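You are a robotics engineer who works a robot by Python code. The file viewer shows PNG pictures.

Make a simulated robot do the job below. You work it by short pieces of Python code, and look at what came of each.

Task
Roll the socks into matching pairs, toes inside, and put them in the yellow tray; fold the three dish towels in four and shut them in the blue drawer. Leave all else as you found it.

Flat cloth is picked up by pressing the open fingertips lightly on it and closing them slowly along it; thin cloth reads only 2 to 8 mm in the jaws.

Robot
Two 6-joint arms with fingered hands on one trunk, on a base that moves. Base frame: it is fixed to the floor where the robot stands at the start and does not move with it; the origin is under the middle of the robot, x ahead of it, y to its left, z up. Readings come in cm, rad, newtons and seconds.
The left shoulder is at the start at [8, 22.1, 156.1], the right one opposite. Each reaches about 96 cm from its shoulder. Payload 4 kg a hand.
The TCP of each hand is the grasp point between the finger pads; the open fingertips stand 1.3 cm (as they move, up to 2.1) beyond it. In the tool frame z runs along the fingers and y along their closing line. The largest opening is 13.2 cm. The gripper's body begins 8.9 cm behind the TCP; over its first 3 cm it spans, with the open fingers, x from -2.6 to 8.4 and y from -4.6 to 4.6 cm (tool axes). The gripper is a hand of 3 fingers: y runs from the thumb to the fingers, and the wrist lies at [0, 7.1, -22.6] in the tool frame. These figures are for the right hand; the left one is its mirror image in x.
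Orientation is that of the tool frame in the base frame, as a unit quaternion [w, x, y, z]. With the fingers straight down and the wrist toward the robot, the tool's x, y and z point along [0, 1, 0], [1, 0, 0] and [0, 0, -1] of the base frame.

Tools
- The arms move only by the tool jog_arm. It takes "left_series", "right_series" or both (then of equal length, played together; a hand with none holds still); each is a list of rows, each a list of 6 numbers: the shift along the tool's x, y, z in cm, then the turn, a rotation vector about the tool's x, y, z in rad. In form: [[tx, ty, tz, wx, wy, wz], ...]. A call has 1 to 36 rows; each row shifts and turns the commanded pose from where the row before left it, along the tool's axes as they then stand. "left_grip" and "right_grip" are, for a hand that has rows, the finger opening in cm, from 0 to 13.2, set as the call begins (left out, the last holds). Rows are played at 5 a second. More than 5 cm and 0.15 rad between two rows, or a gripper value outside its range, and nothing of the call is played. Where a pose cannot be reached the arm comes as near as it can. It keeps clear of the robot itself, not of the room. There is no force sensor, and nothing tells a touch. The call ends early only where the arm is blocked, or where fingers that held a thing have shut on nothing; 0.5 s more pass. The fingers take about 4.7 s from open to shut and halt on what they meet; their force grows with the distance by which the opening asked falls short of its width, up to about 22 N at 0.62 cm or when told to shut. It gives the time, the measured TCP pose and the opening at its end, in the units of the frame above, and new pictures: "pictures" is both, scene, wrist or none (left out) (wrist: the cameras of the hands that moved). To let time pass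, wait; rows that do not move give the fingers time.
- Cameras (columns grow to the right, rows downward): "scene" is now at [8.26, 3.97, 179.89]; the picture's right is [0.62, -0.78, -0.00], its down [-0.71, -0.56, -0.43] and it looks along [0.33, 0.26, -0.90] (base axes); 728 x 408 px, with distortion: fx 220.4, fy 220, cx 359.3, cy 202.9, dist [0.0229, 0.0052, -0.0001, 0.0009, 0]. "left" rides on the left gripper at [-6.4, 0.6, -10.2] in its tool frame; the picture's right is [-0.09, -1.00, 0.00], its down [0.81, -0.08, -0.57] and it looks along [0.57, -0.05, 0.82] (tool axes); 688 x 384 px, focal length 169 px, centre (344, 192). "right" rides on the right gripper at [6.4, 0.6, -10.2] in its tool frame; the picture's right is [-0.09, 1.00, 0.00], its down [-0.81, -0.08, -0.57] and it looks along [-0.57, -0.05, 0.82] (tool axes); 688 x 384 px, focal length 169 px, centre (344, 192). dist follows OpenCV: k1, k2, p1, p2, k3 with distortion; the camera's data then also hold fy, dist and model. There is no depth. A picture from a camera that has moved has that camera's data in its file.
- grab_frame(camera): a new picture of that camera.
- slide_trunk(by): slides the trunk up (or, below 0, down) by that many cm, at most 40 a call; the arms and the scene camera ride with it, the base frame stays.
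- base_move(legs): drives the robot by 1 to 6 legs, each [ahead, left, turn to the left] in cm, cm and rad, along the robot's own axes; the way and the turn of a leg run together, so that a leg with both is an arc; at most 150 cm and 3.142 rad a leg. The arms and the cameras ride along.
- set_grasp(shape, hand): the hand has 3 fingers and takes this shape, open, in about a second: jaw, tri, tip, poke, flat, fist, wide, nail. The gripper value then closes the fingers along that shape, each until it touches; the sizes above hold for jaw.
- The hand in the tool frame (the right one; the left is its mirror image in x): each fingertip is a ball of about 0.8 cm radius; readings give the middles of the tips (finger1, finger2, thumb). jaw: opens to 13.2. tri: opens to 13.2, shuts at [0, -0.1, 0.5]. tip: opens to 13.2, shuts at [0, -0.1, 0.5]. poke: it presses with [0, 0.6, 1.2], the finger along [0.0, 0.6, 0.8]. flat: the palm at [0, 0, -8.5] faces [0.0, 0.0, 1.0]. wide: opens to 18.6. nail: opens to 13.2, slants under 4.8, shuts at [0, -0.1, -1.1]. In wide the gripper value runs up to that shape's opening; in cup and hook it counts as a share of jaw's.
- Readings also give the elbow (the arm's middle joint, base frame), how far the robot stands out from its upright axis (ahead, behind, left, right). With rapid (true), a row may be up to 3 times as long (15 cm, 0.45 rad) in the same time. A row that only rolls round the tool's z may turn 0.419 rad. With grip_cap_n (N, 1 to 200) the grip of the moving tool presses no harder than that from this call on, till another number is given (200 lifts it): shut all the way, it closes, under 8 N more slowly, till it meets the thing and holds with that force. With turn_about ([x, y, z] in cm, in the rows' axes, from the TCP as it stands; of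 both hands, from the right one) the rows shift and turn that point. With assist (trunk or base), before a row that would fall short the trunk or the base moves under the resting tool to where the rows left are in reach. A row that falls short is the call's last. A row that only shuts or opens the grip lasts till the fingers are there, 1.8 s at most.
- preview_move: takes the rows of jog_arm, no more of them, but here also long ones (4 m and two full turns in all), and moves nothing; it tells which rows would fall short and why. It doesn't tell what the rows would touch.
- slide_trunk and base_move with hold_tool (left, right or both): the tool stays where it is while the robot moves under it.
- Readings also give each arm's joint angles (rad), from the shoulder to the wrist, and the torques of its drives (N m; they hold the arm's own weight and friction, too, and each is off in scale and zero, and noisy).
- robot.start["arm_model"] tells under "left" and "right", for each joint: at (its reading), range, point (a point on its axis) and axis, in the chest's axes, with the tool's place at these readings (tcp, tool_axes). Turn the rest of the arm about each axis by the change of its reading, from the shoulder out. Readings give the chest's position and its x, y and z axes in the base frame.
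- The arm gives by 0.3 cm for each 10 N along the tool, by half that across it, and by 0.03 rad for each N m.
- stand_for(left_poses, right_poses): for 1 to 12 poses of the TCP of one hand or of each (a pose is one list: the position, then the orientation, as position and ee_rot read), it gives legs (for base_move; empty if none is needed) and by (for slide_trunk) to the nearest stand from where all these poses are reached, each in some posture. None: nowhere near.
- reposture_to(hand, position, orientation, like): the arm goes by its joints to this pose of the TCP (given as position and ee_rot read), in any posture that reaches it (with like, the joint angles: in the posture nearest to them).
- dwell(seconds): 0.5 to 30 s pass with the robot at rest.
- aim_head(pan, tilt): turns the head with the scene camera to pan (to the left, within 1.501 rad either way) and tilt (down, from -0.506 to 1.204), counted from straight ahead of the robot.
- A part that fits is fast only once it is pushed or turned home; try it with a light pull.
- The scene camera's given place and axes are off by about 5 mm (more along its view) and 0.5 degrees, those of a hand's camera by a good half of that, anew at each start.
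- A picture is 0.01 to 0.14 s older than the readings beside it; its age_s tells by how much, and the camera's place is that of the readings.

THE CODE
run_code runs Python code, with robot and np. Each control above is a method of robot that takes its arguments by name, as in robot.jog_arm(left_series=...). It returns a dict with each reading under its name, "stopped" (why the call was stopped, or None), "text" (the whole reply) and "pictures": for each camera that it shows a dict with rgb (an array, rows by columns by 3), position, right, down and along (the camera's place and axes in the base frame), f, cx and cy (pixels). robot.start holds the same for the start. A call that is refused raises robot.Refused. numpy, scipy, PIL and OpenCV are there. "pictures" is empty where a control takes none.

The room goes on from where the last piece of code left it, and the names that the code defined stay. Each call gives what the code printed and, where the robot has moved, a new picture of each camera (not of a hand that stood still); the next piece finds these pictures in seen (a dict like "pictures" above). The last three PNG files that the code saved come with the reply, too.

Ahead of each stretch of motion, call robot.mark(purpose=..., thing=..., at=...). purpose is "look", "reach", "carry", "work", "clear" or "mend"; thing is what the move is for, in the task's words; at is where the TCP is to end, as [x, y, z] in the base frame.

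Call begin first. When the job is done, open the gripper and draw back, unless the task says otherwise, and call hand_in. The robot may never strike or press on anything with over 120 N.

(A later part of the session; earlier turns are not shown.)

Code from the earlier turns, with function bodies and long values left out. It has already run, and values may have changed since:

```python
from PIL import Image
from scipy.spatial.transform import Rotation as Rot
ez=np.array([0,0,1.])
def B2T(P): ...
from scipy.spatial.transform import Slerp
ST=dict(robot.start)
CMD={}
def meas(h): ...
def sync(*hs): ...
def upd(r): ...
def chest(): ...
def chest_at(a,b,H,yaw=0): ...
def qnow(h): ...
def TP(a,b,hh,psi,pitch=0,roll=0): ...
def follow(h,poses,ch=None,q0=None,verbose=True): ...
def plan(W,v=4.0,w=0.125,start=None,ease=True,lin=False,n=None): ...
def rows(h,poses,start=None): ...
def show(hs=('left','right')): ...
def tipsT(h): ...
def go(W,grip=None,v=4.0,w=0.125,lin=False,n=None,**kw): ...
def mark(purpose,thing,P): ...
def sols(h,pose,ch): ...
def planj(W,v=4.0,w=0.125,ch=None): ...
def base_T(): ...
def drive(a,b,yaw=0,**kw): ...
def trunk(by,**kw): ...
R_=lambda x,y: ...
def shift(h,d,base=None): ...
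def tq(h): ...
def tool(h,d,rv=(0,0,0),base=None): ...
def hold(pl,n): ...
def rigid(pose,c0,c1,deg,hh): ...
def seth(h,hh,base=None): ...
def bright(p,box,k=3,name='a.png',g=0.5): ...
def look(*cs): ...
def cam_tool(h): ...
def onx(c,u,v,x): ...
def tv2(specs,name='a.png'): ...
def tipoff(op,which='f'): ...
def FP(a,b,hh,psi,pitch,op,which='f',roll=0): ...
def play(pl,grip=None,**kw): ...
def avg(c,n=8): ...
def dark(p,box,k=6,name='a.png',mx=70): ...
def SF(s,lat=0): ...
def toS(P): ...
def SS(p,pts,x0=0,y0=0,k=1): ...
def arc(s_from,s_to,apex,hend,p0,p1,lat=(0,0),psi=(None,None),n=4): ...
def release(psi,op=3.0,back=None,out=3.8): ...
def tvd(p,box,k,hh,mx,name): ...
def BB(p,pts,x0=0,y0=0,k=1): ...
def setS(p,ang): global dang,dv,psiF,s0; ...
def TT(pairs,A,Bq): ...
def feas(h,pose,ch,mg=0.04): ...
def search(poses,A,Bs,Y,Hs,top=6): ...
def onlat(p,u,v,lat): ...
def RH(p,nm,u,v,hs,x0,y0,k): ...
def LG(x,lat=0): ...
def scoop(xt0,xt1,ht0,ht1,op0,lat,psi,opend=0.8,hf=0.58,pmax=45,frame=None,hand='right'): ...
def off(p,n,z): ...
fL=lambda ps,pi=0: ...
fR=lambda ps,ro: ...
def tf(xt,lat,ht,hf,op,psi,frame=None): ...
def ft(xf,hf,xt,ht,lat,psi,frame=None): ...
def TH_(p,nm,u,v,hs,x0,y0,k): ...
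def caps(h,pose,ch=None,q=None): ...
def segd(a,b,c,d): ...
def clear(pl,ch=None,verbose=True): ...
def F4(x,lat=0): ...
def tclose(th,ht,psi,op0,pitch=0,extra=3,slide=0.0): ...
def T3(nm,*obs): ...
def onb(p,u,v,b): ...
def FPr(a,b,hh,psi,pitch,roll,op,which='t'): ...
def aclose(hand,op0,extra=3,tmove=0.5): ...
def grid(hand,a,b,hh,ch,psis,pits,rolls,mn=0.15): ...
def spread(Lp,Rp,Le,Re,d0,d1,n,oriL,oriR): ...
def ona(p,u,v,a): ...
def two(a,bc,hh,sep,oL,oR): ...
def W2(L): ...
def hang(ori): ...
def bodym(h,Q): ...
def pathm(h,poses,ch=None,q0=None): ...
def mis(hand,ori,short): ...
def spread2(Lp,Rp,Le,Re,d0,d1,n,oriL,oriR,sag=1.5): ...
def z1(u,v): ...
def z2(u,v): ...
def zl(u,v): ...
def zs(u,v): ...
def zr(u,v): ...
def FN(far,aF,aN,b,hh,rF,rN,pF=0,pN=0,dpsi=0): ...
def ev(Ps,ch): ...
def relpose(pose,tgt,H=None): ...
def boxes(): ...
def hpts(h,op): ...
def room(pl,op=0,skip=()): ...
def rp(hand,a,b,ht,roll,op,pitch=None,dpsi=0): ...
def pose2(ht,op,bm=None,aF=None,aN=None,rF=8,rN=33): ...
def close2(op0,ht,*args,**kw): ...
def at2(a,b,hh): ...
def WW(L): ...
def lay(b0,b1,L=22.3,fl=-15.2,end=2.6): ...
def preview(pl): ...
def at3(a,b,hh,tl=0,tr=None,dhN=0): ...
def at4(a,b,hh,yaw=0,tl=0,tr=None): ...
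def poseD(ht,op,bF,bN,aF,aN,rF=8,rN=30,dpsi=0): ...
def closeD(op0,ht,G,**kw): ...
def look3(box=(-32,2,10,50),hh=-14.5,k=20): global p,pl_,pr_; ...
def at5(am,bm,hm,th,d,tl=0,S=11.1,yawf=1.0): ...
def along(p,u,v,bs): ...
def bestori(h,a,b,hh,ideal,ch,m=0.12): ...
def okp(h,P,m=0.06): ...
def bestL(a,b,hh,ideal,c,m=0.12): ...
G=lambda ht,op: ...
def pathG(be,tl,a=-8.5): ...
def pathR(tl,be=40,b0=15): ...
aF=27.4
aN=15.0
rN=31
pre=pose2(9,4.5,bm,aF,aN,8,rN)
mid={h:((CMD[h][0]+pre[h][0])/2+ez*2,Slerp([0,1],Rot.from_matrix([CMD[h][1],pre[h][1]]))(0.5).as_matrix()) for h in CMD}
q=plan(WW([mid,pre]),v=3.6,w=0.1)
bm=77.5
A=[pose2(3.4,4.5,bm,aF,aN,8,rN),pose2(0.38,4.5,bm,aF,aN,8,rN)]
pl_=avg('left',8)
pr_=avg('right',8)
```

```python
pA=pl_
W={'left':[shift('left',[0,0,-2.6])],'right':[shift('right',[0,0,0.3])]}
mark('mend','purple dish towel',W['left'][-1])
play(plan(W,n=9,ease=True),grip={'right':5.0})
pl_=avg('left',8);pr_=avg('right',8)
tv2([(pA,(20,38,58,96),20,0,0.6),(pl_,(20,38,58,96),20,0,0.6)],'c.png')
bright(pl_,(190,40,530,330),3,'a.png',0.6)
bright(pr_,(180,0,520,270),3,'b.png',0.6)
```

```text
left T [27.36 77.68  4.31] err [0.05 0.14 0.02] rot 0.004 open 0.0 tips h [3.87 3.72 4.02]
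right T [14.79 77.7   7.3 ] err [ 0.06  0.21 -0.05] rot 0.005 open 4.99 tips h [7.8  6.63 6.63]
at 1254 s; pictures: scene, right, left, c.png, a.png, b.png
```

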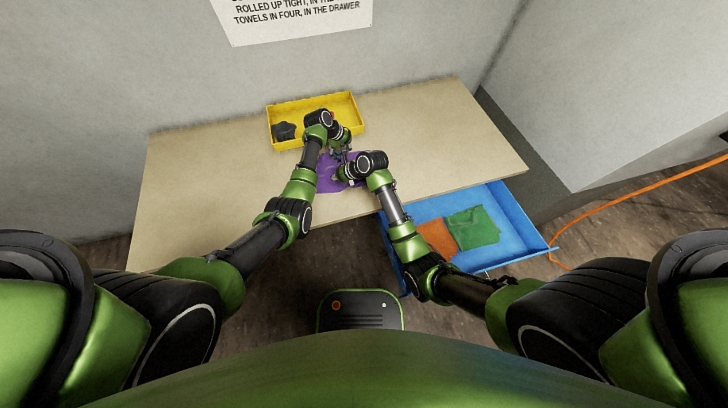

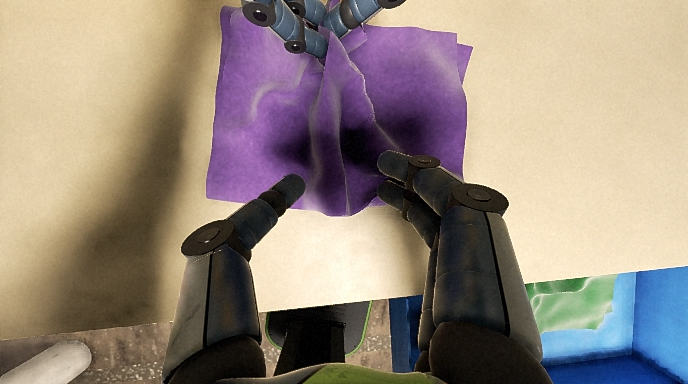

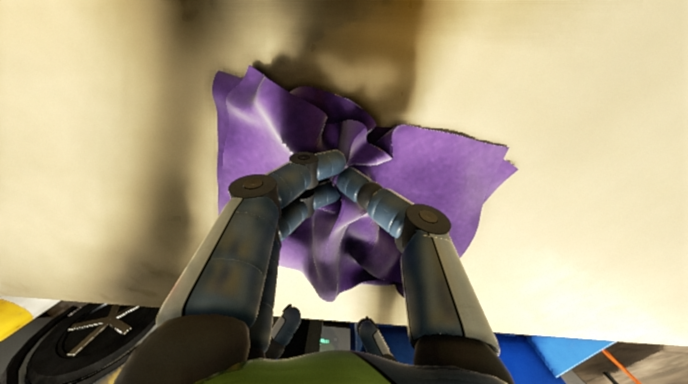

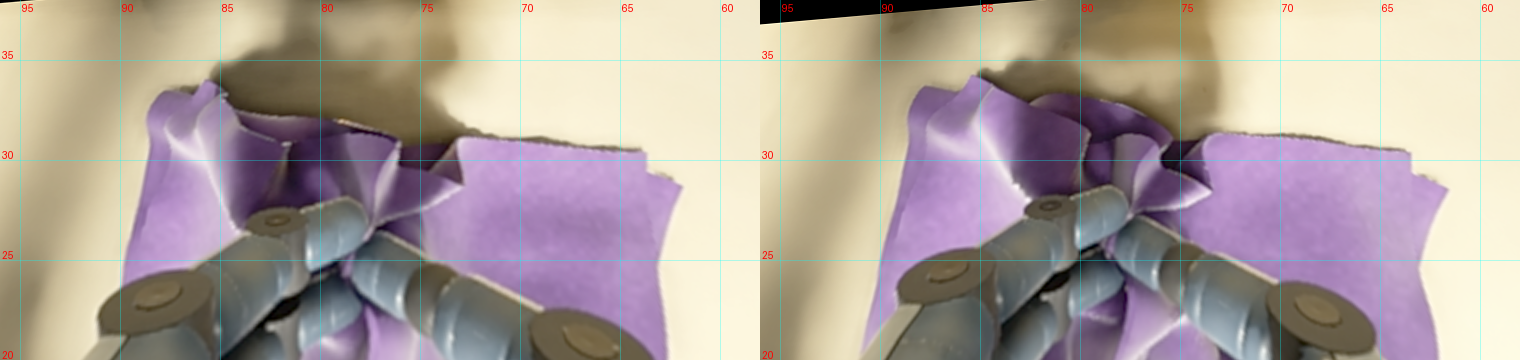

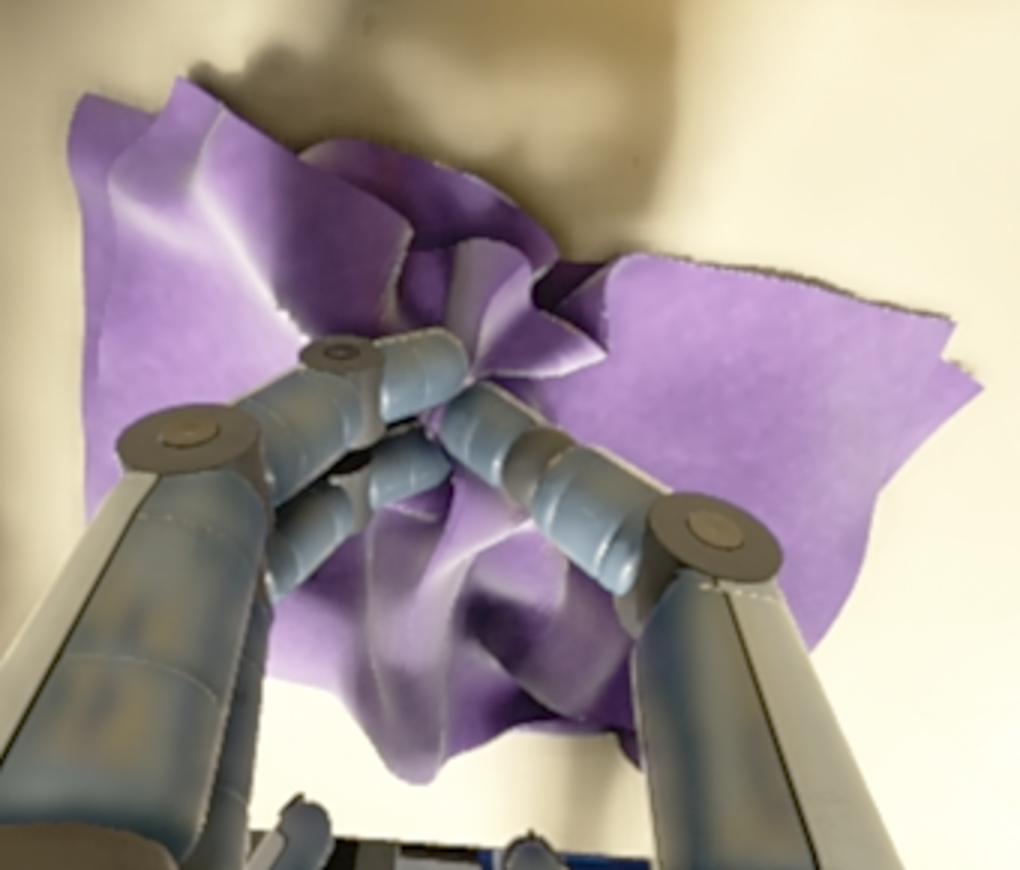

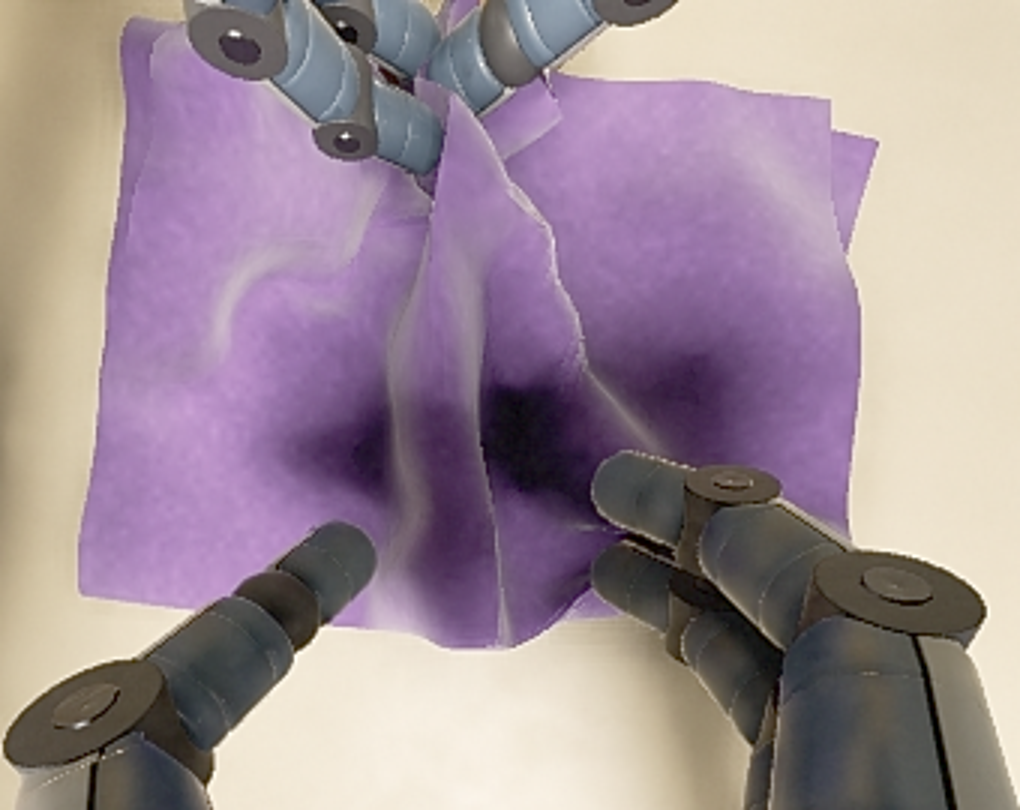

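```python
tv2([(pr_,(6,34,58,96),22,0,0.6),(pr_,(6,34,58,96),22,2,0.6)],'c.png')
tv2([(pl_,(4,30,62,92),24,2,0.6)],'a.png')
```

```text
at 1254 s; pictures: c.png, a.png
```

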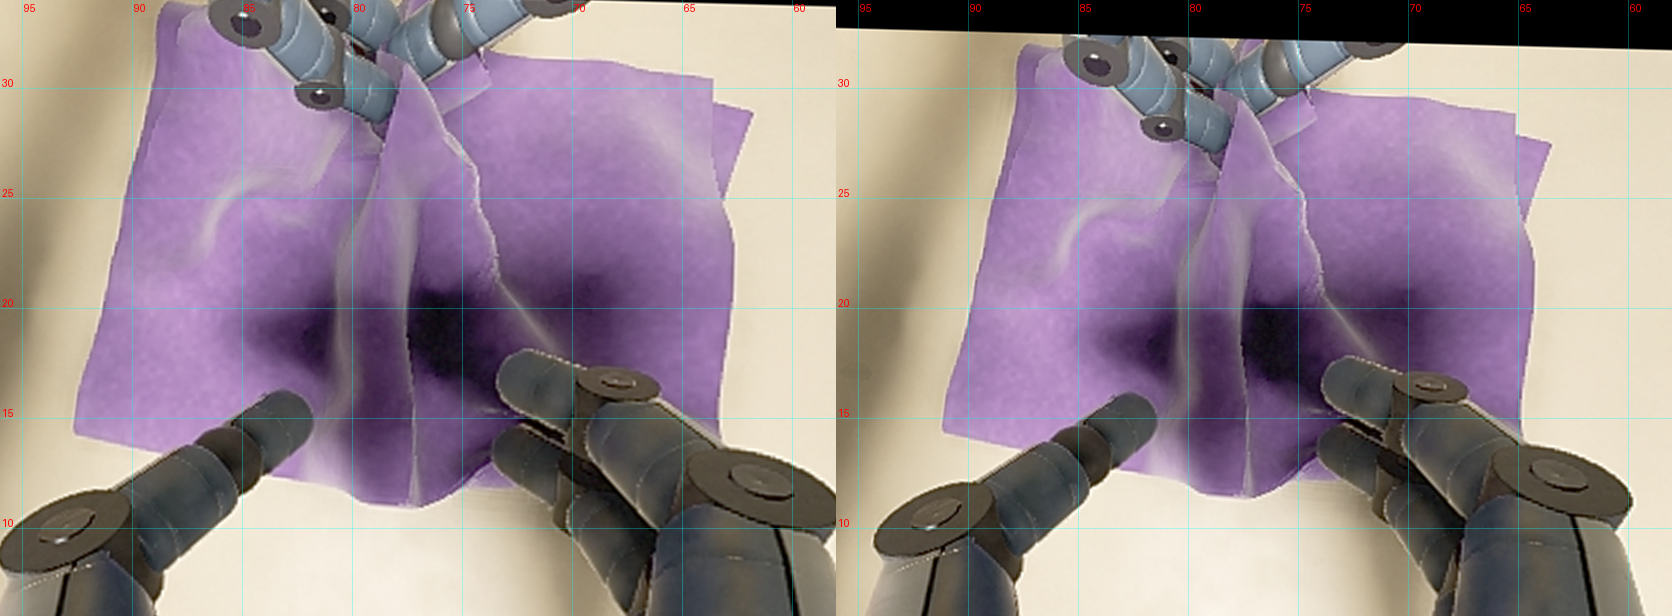

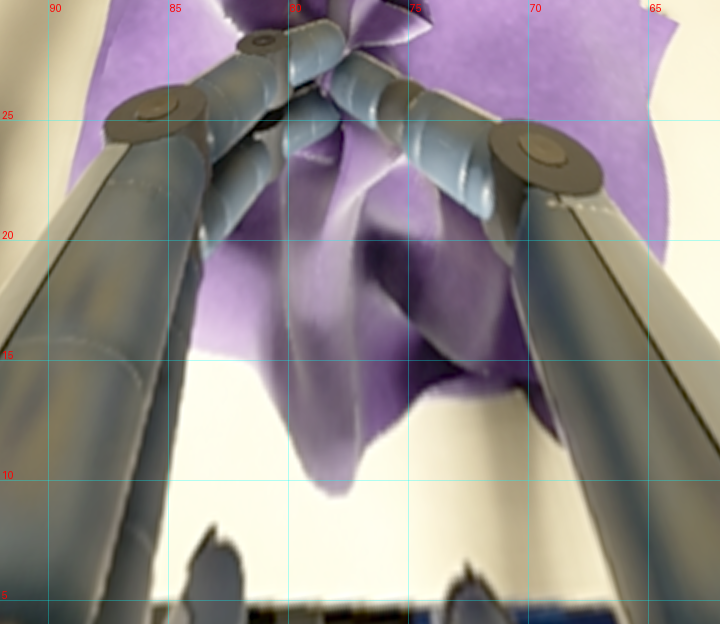

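```python
bR=78.0;aR=15.0
A=[rp('right',aR,bR,3.2,rN,5.0),rp('right',aR,bR,0.75,rN,5.0)]
q=plan({'right':A,'left':[CMD['left']]*2},v=[1.6,0.8])
print(clear(q,verbose=False))
mark('mend','purple dish towel',A[-1])
play({'right':q['right']})
S=[rp('right',aR,bR,0.75,rN,max(0,5.0-0.56*k)) for k in range(1,10)];S+=[S[-1]]*3
play({'right':S},grip={'right':0},grip_cap_n=14)
print(ST['right_fingertips'])
pl_=avg('left',6);pr_=avg('right',6)
bright(pl_,(190,40,530,330),3,'a.png',0.6)
bright(pr_,(180,0,520,290),3,'b.png',0.6)
```

```text
(np.float64(3.3), 0, 'fore', 'wrist')
right T [14.82 78.21  1.44] err [ 0.09  0.21 -0.03] rot 0.005 open 4.99 tips h [1.94 0.77 0.77]
right T [14.81 78.16  1.63] err [0.08 0.16 0.16] rot 0.005 open 0.0 tips h [1.81 0.62 1.11]
[[1.23, 0.66, 0.6], [-1.23, 0.81, 0.54], [0.0, -0.96, 0.5]]
at 1262 s; pictures: scene, right, a.png, b.png
```

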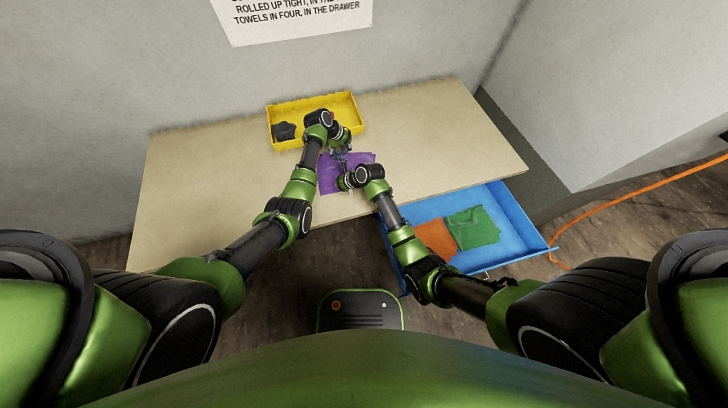

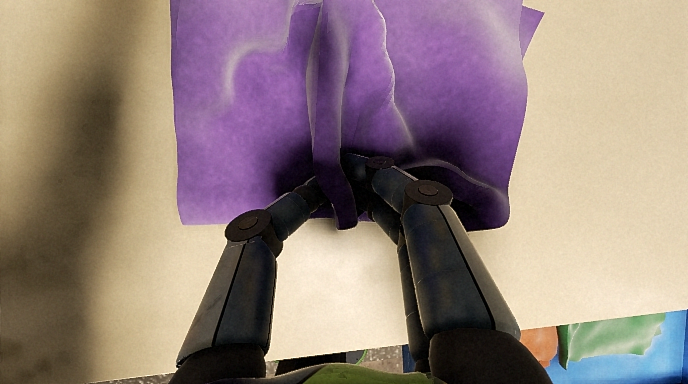

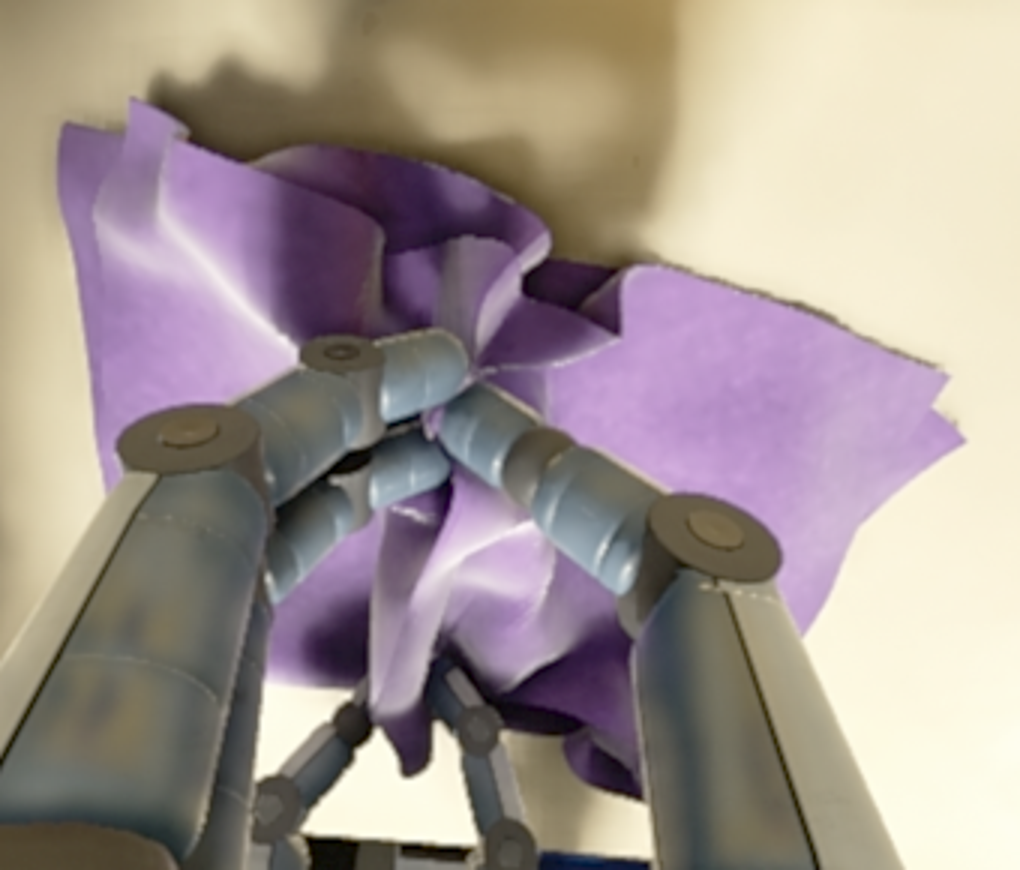

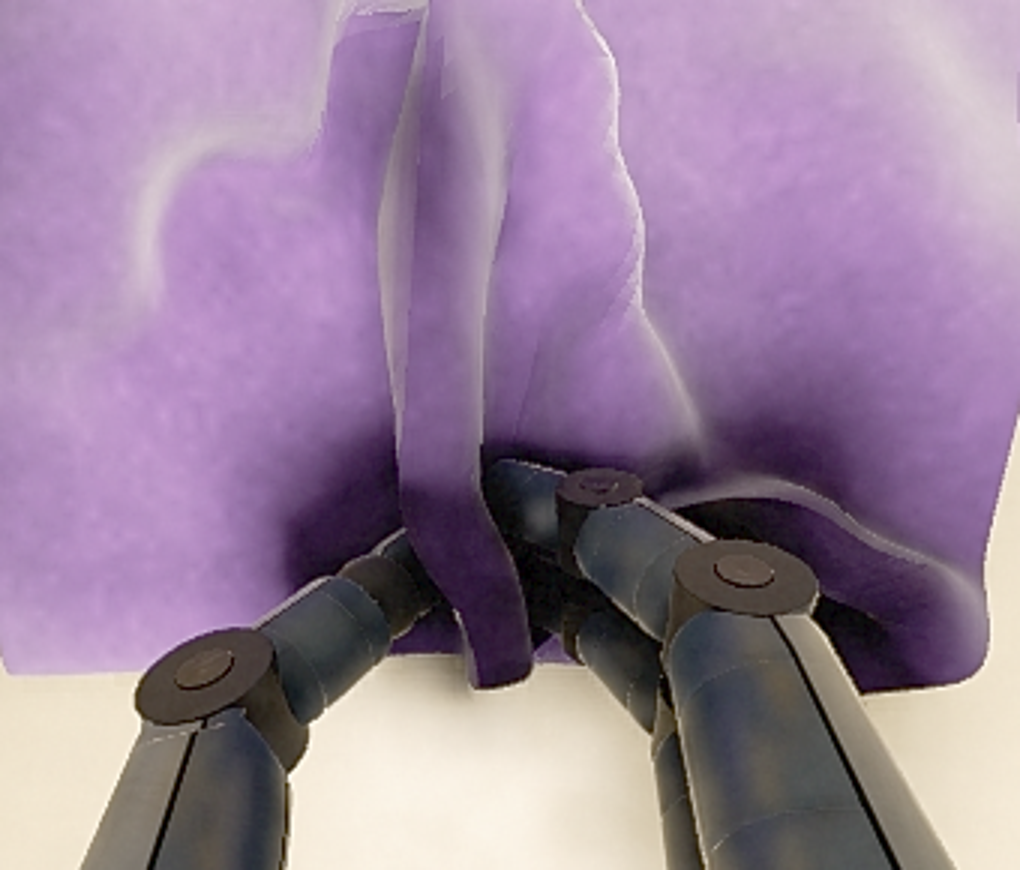

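```python
ORI={h:CMD[h][1] for h in CMD};OFF={h:B2T(CMD[h][0])-B2T(CMD['left'][0]) for h in CMD}
print(OFF)
OFF['right']=OFF['right']+np.array([0,0,0.6])
W=WW([at2(27.3,77.5,8),at2(27.3,77.5,21.5)])
mark('carry','purple dish towel',W['left'][-1])
go(W,v=[1.2,2.0])
p=avg('scene',6);pl_=avg('left',6);pr_=avg('right',6)
bright(pl_,(190,40,530,330),3,'a.png',0.6)
bright(pr_,(180,0,520,290),3,'b.png',0.6)
bright(p,(290,110,420,210),8,'c.png',0.7)
```

```text
{'left': array([0., 0., 0.]), 'right': array([-12.58,   0.45,  -2.82])}
left T [27.29 77.77 21.56] err [0.02 0.27 0.06] rot 0.004 open 0.0 tips h [21.12 20.97 21.27]
right T [14.8  78.14 19.32] err [0.1  0.17 0.04] rot 0.005 open 0.0 tips h [19.5 18.3 18.8]
at 1266 s; pictures: scene, right, left, a.png, b.png, c.png
```

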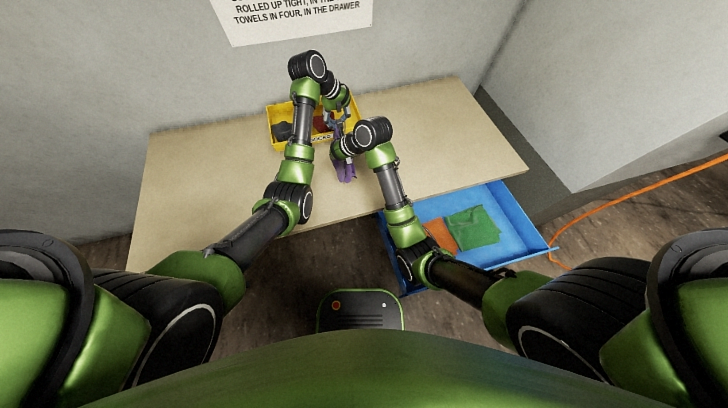

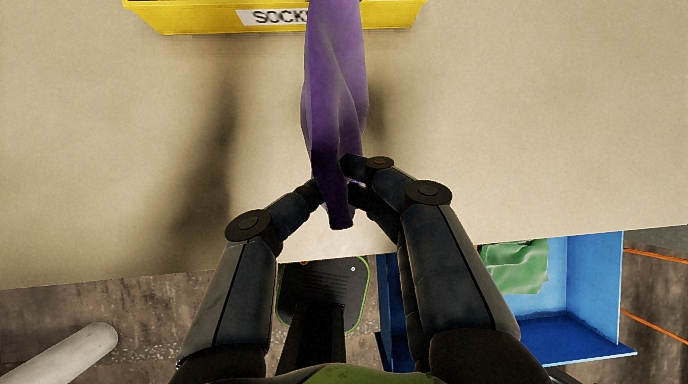

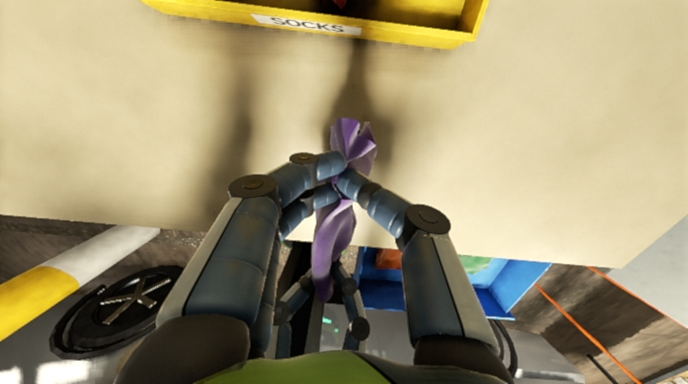

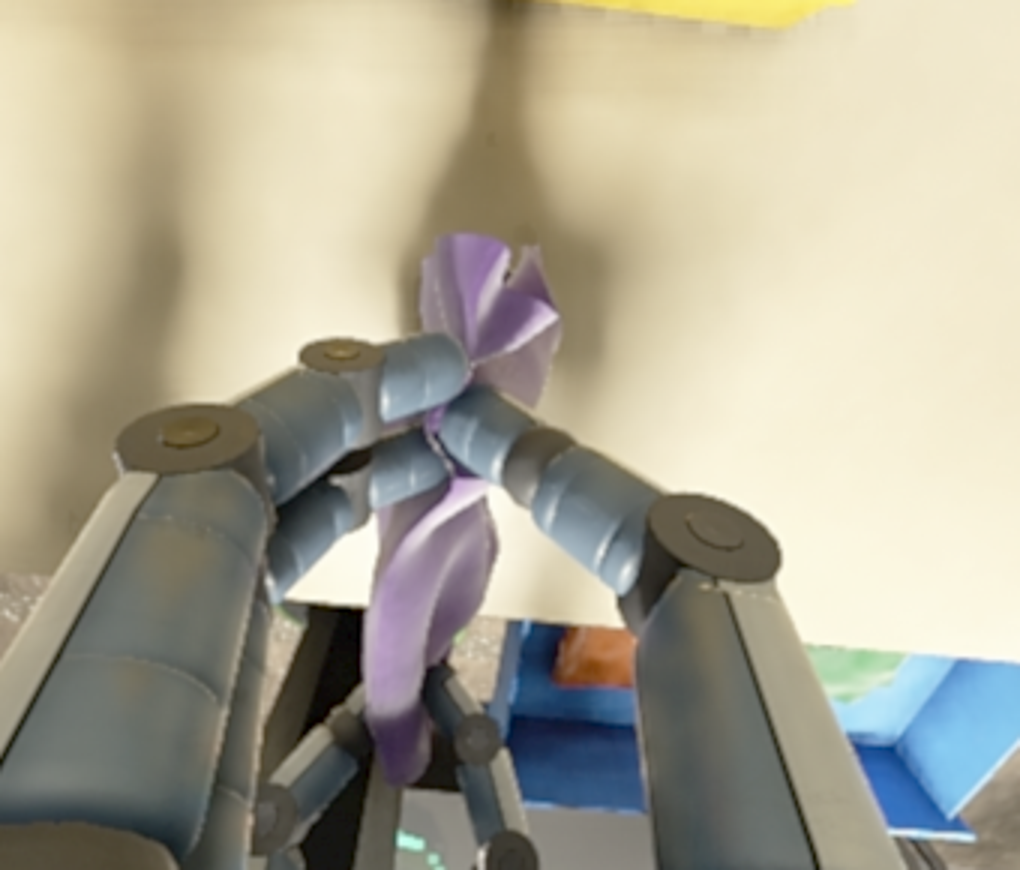

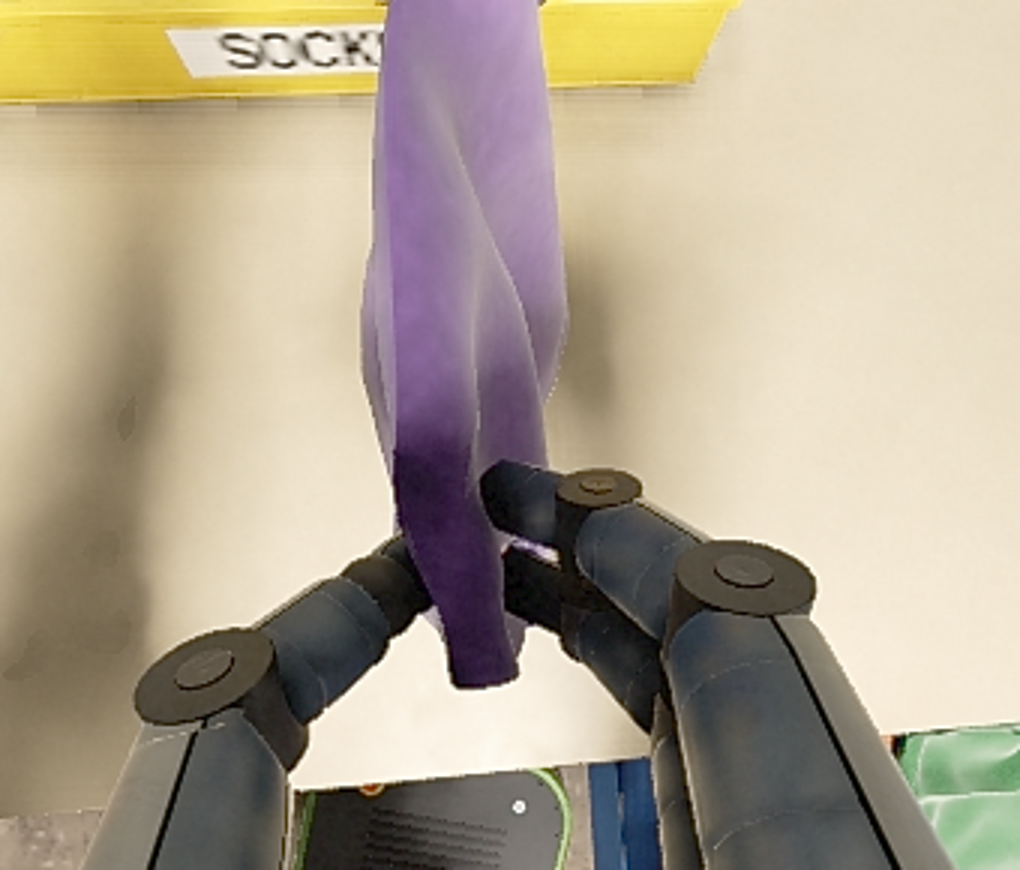

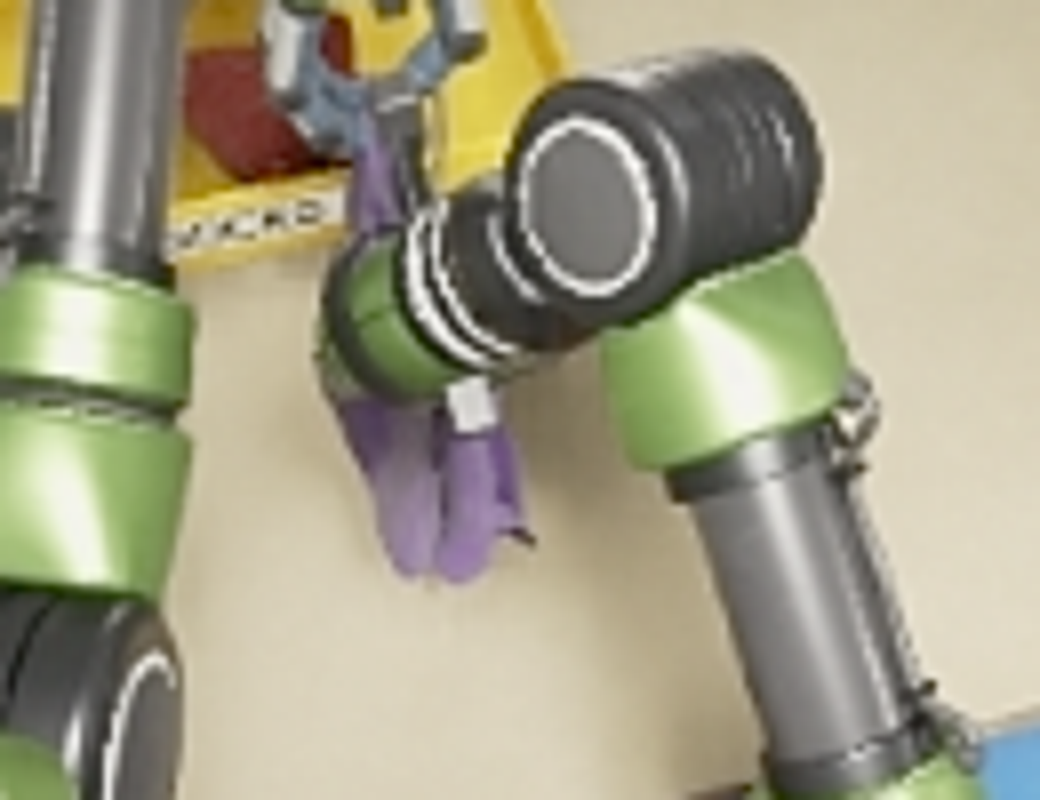

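```python
S_=12.78;d_=2.2;am=-14.5
def pathP(tl=26,sh=0):
    K=[(61.8,7,90,0),(61.5,3.2,90,0),(59,0.5,100,6),(54,-3,120,14),(47.5,-7.6,145,tl*0.9),(42.8,-9.8,168,tl)]
    return [at5(am,b+sh,h,th,d_,t,S_) for b,h,th,t in K]
L=pathP();top=at5(am,61,17.5,90,d_,0,S_)
print(room(WW(L),0),room(WW(L[-1:]),3))
print([np.round(B2T(L[-1][h][0]),1) for h in L[-1]])
res=[]
for a in (-52,-56,-60):
    for b in (62,66,70):
        for yw in (-0.28,-0.38,-0.48):
            m,c=ev(L+[top],chest_at(a,b,138.1,yw))
            if m>0.05: res.append((round(float(m),2),float(c),a,b,yw))
print(sorted(res,key=lambda r:-min(r[0]*8,r[1]))[:8])
```

```text
[('left', (2.2, 5, 'cam', 'top')), ('right', (1.3, 5, 'body', 'panel'))] [('left', (2.2, 0, 'cam', 'top')), ('right', (1.3, 0, 'body', 'panel'))]
[array([-8.2, 41.7, -9.6]), array([-20.8,  43.9, -10. ])]
[(0.16, 4.6, -56, 70, -0.48), (0.14, 3.9, -56, 66, -0.28), (0.14, 3.1, -60, 66, -0.38), (0.14, 4.2, -60, 70, -0.48), (0.13, 3.8, -56, 66, -0.38), (0.12, 3.5, -56, 66, -0.48), (0.12, 4.7, -56, 70, -0.38), (0.12, 2.8, -60, 66, -0.48)]
at 1266 s; pictures: none, as the robot has not moved
```

```python
mark('carry','purple dish towel',L[-1]['left'])
drive(-56,67.5,-0.3)
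W=WW([at5(-2,59,19.5,90,d_,0,S_),at5(-13,61.3,16.5,90,d_,0,S_),L[0]])
q=plan(W,v=[2.6,2.4,2.0],w=0.08)
print([pathm(h,q[h]) for h in q],clear(q,verbose=False),room(q,0))
play(q)
p=avg('scene',6);pl_=avg('left',6);pr_=avg('right',6)
Image.fromarray((255*(np.hstack([pl_['rgb'],pr_['rgb']])/255.)**0.6).astype(np.uint8)).save('b.png')
tv2([(pl_,(-32,2,30,70),18,-13.5,0.55),(pr_,(-32,2,30,70),18,-13.5,0.55)],'c.png')
```

```text
base [-56.23  67.36  -0.29]
[(0.16, 5.0, 0.11), (0.18, 3.0, 0.07)] (np.float64(2.6), 0, 'fore', 'wrist') [('left', (10.1, 15, 'tip', 'top')), ('right', (10.4, 15, 'tip', 'sideL'))]
left T [-8.31 61.74  8.15] err [-0.11 -0.05  0.05] rot 0.005 open 0.0 tips h [7.71 7.56 7.86]
right T [-20.86  61.78   5.89] err [-0.07 -0.01 -0.01] rot 0.003 open 0.0 tips h [6.07 4.87 5.37]
at 1273 s; pictures: scene, right, left, b.png, c.png
```

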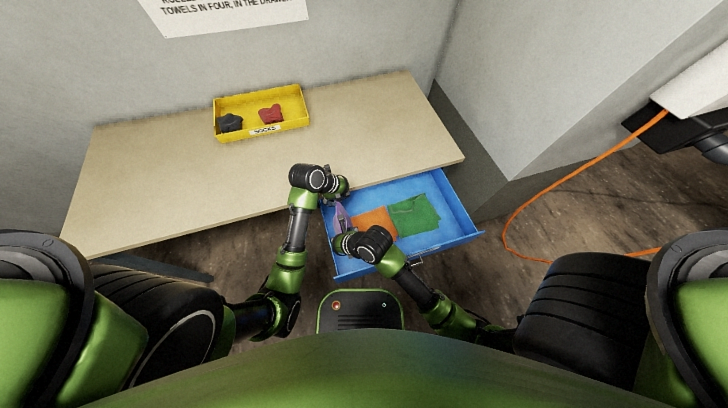

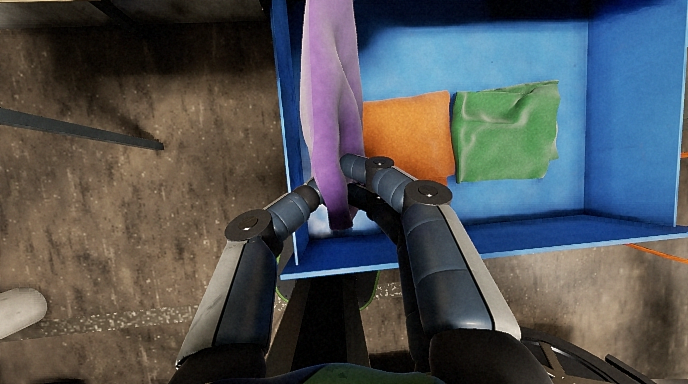

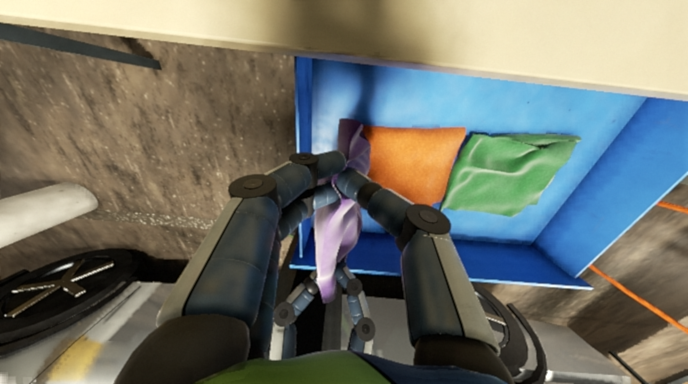

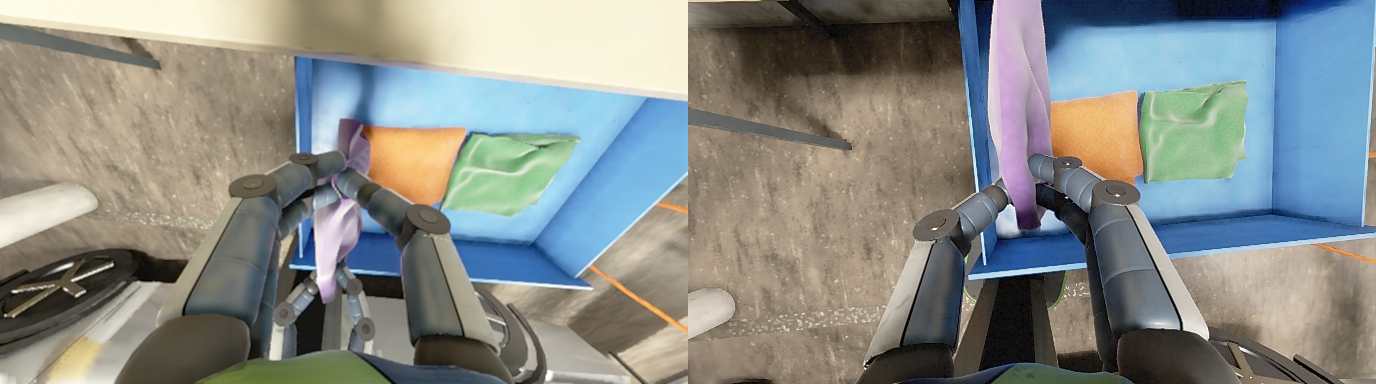

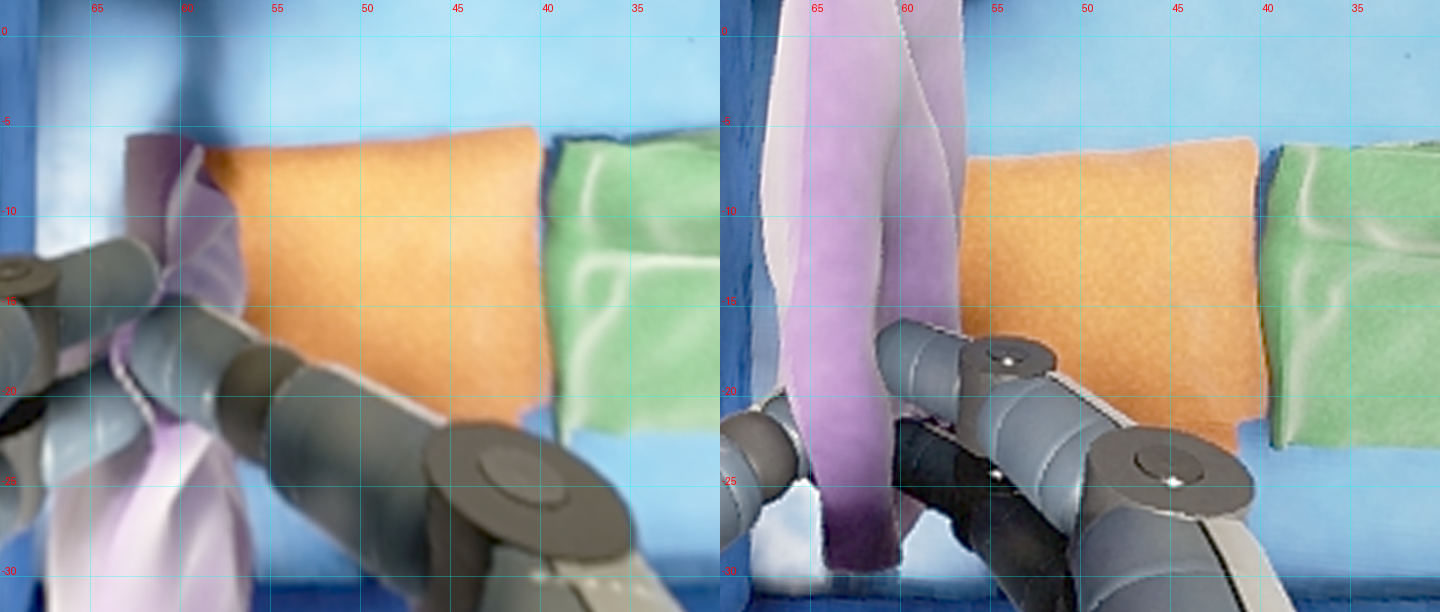

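```python
q=plan(WW(L[1:]),v=[1.8,1.5,1.7,1.7,1.3],w=0.08)
print([pathm(h,q[h]) for h in q],clear(q,verbose=False),room(q,0))
play(q)
p=avg('scene',8);pl_=avg('left',6);pr_=avg('right',6)
Image.fromarray((255*(np.hstack([pl_['rgb'],pr_['rgb']])/255.)**0.55).astype(np.uint8)).save('b.png')
tv2([(pl_,(-32,2,30,70),18,-11.5,0.55),(pr_,(-32,2,30,70),18,-11.5,0.55)],'c.png')
tv2([(p,(-32,2,30,70),20,-12,0.55)],'a.png')
```

```text
[(0.46, 4.3, 0.12), (0.4, 1.7, 0.09)] (np.float64(4.6), 0, 'fore', 'wrist') [('left', (2.2, 18, 'cam', 'top')), ('right', (1.3, 18, 'body', 'panel'))]
left T [-8.21 41.66 -9.58] err [-0.01 -0.06 -0.01] rot 0.004 open 0.0 tips h [ -9.57  -9.75 -10.04]
right T [-20.78  43.85 -10.07] err [ 0.02 -0.03 -0.04] rot 0.006 open 0.0 tips h [-10.18 -11.32 -10.14]
at 1278 s; pictures: scene, right, left, b.png, c.png, a.png
```

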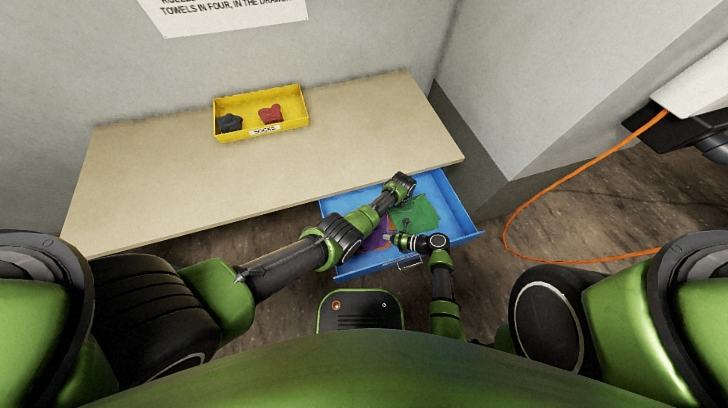

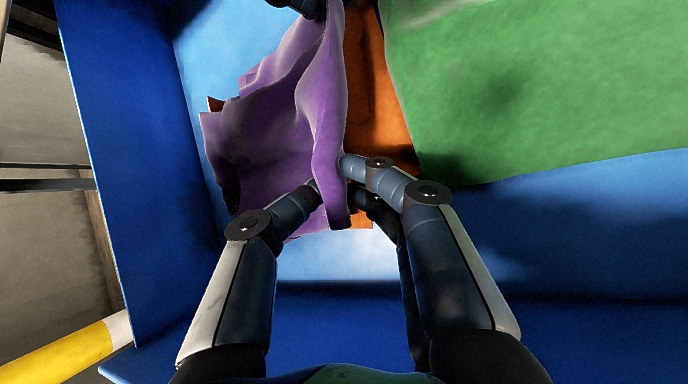

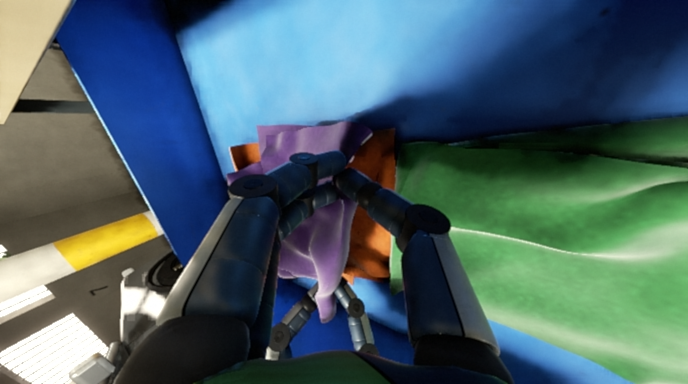

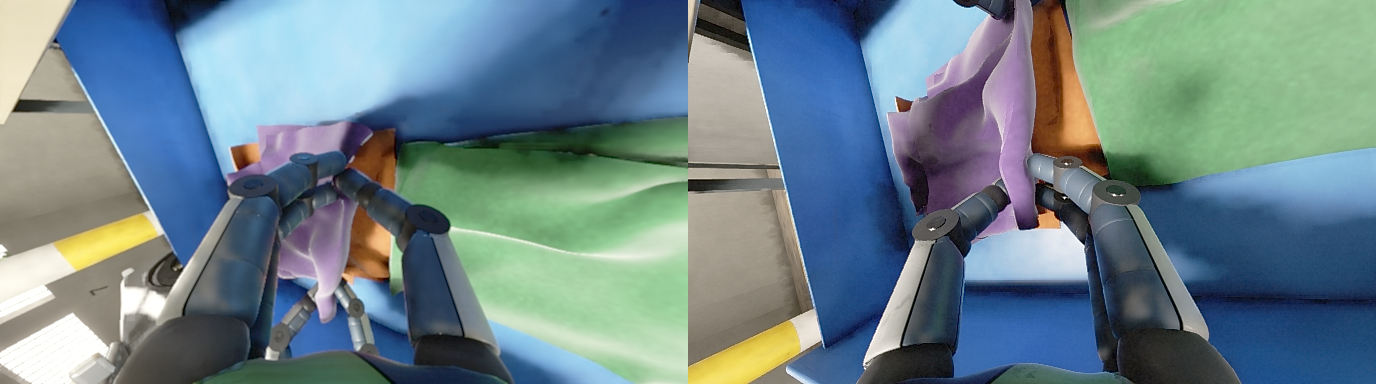

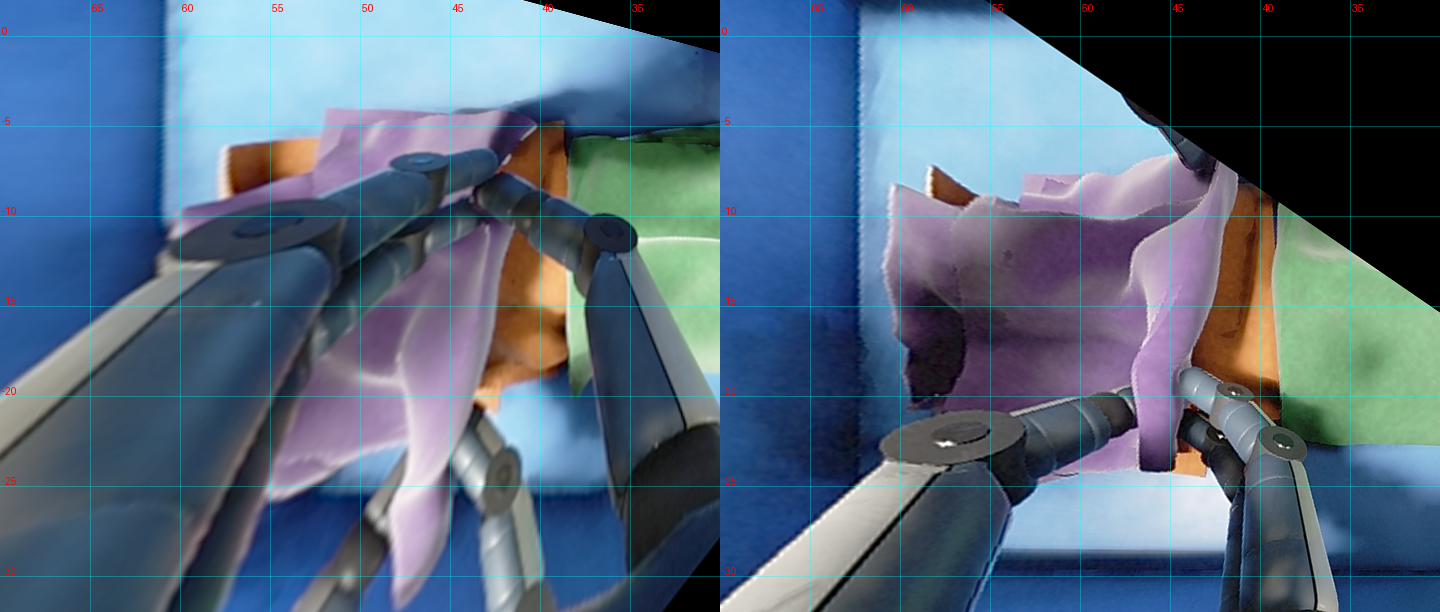

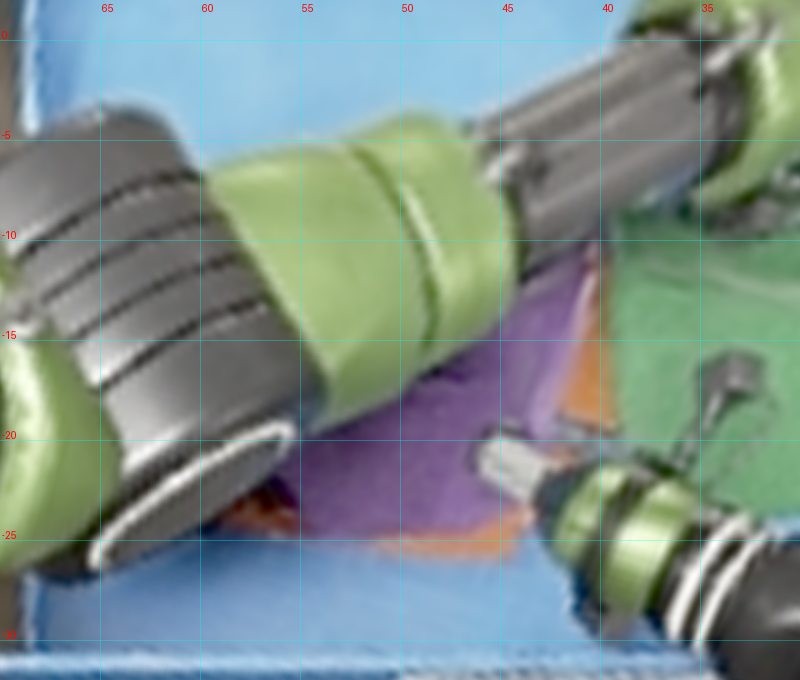

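```python
pl_=avg('left',12);pr_=avg('right',12)
bright(pr_,(180,0,400,260),4,'b.png',0.42)
bright(pl_,(200,100,420,330),4,'a.png',0.45)
```

```text
at 1278 s; pictures: b.png, a.png
```

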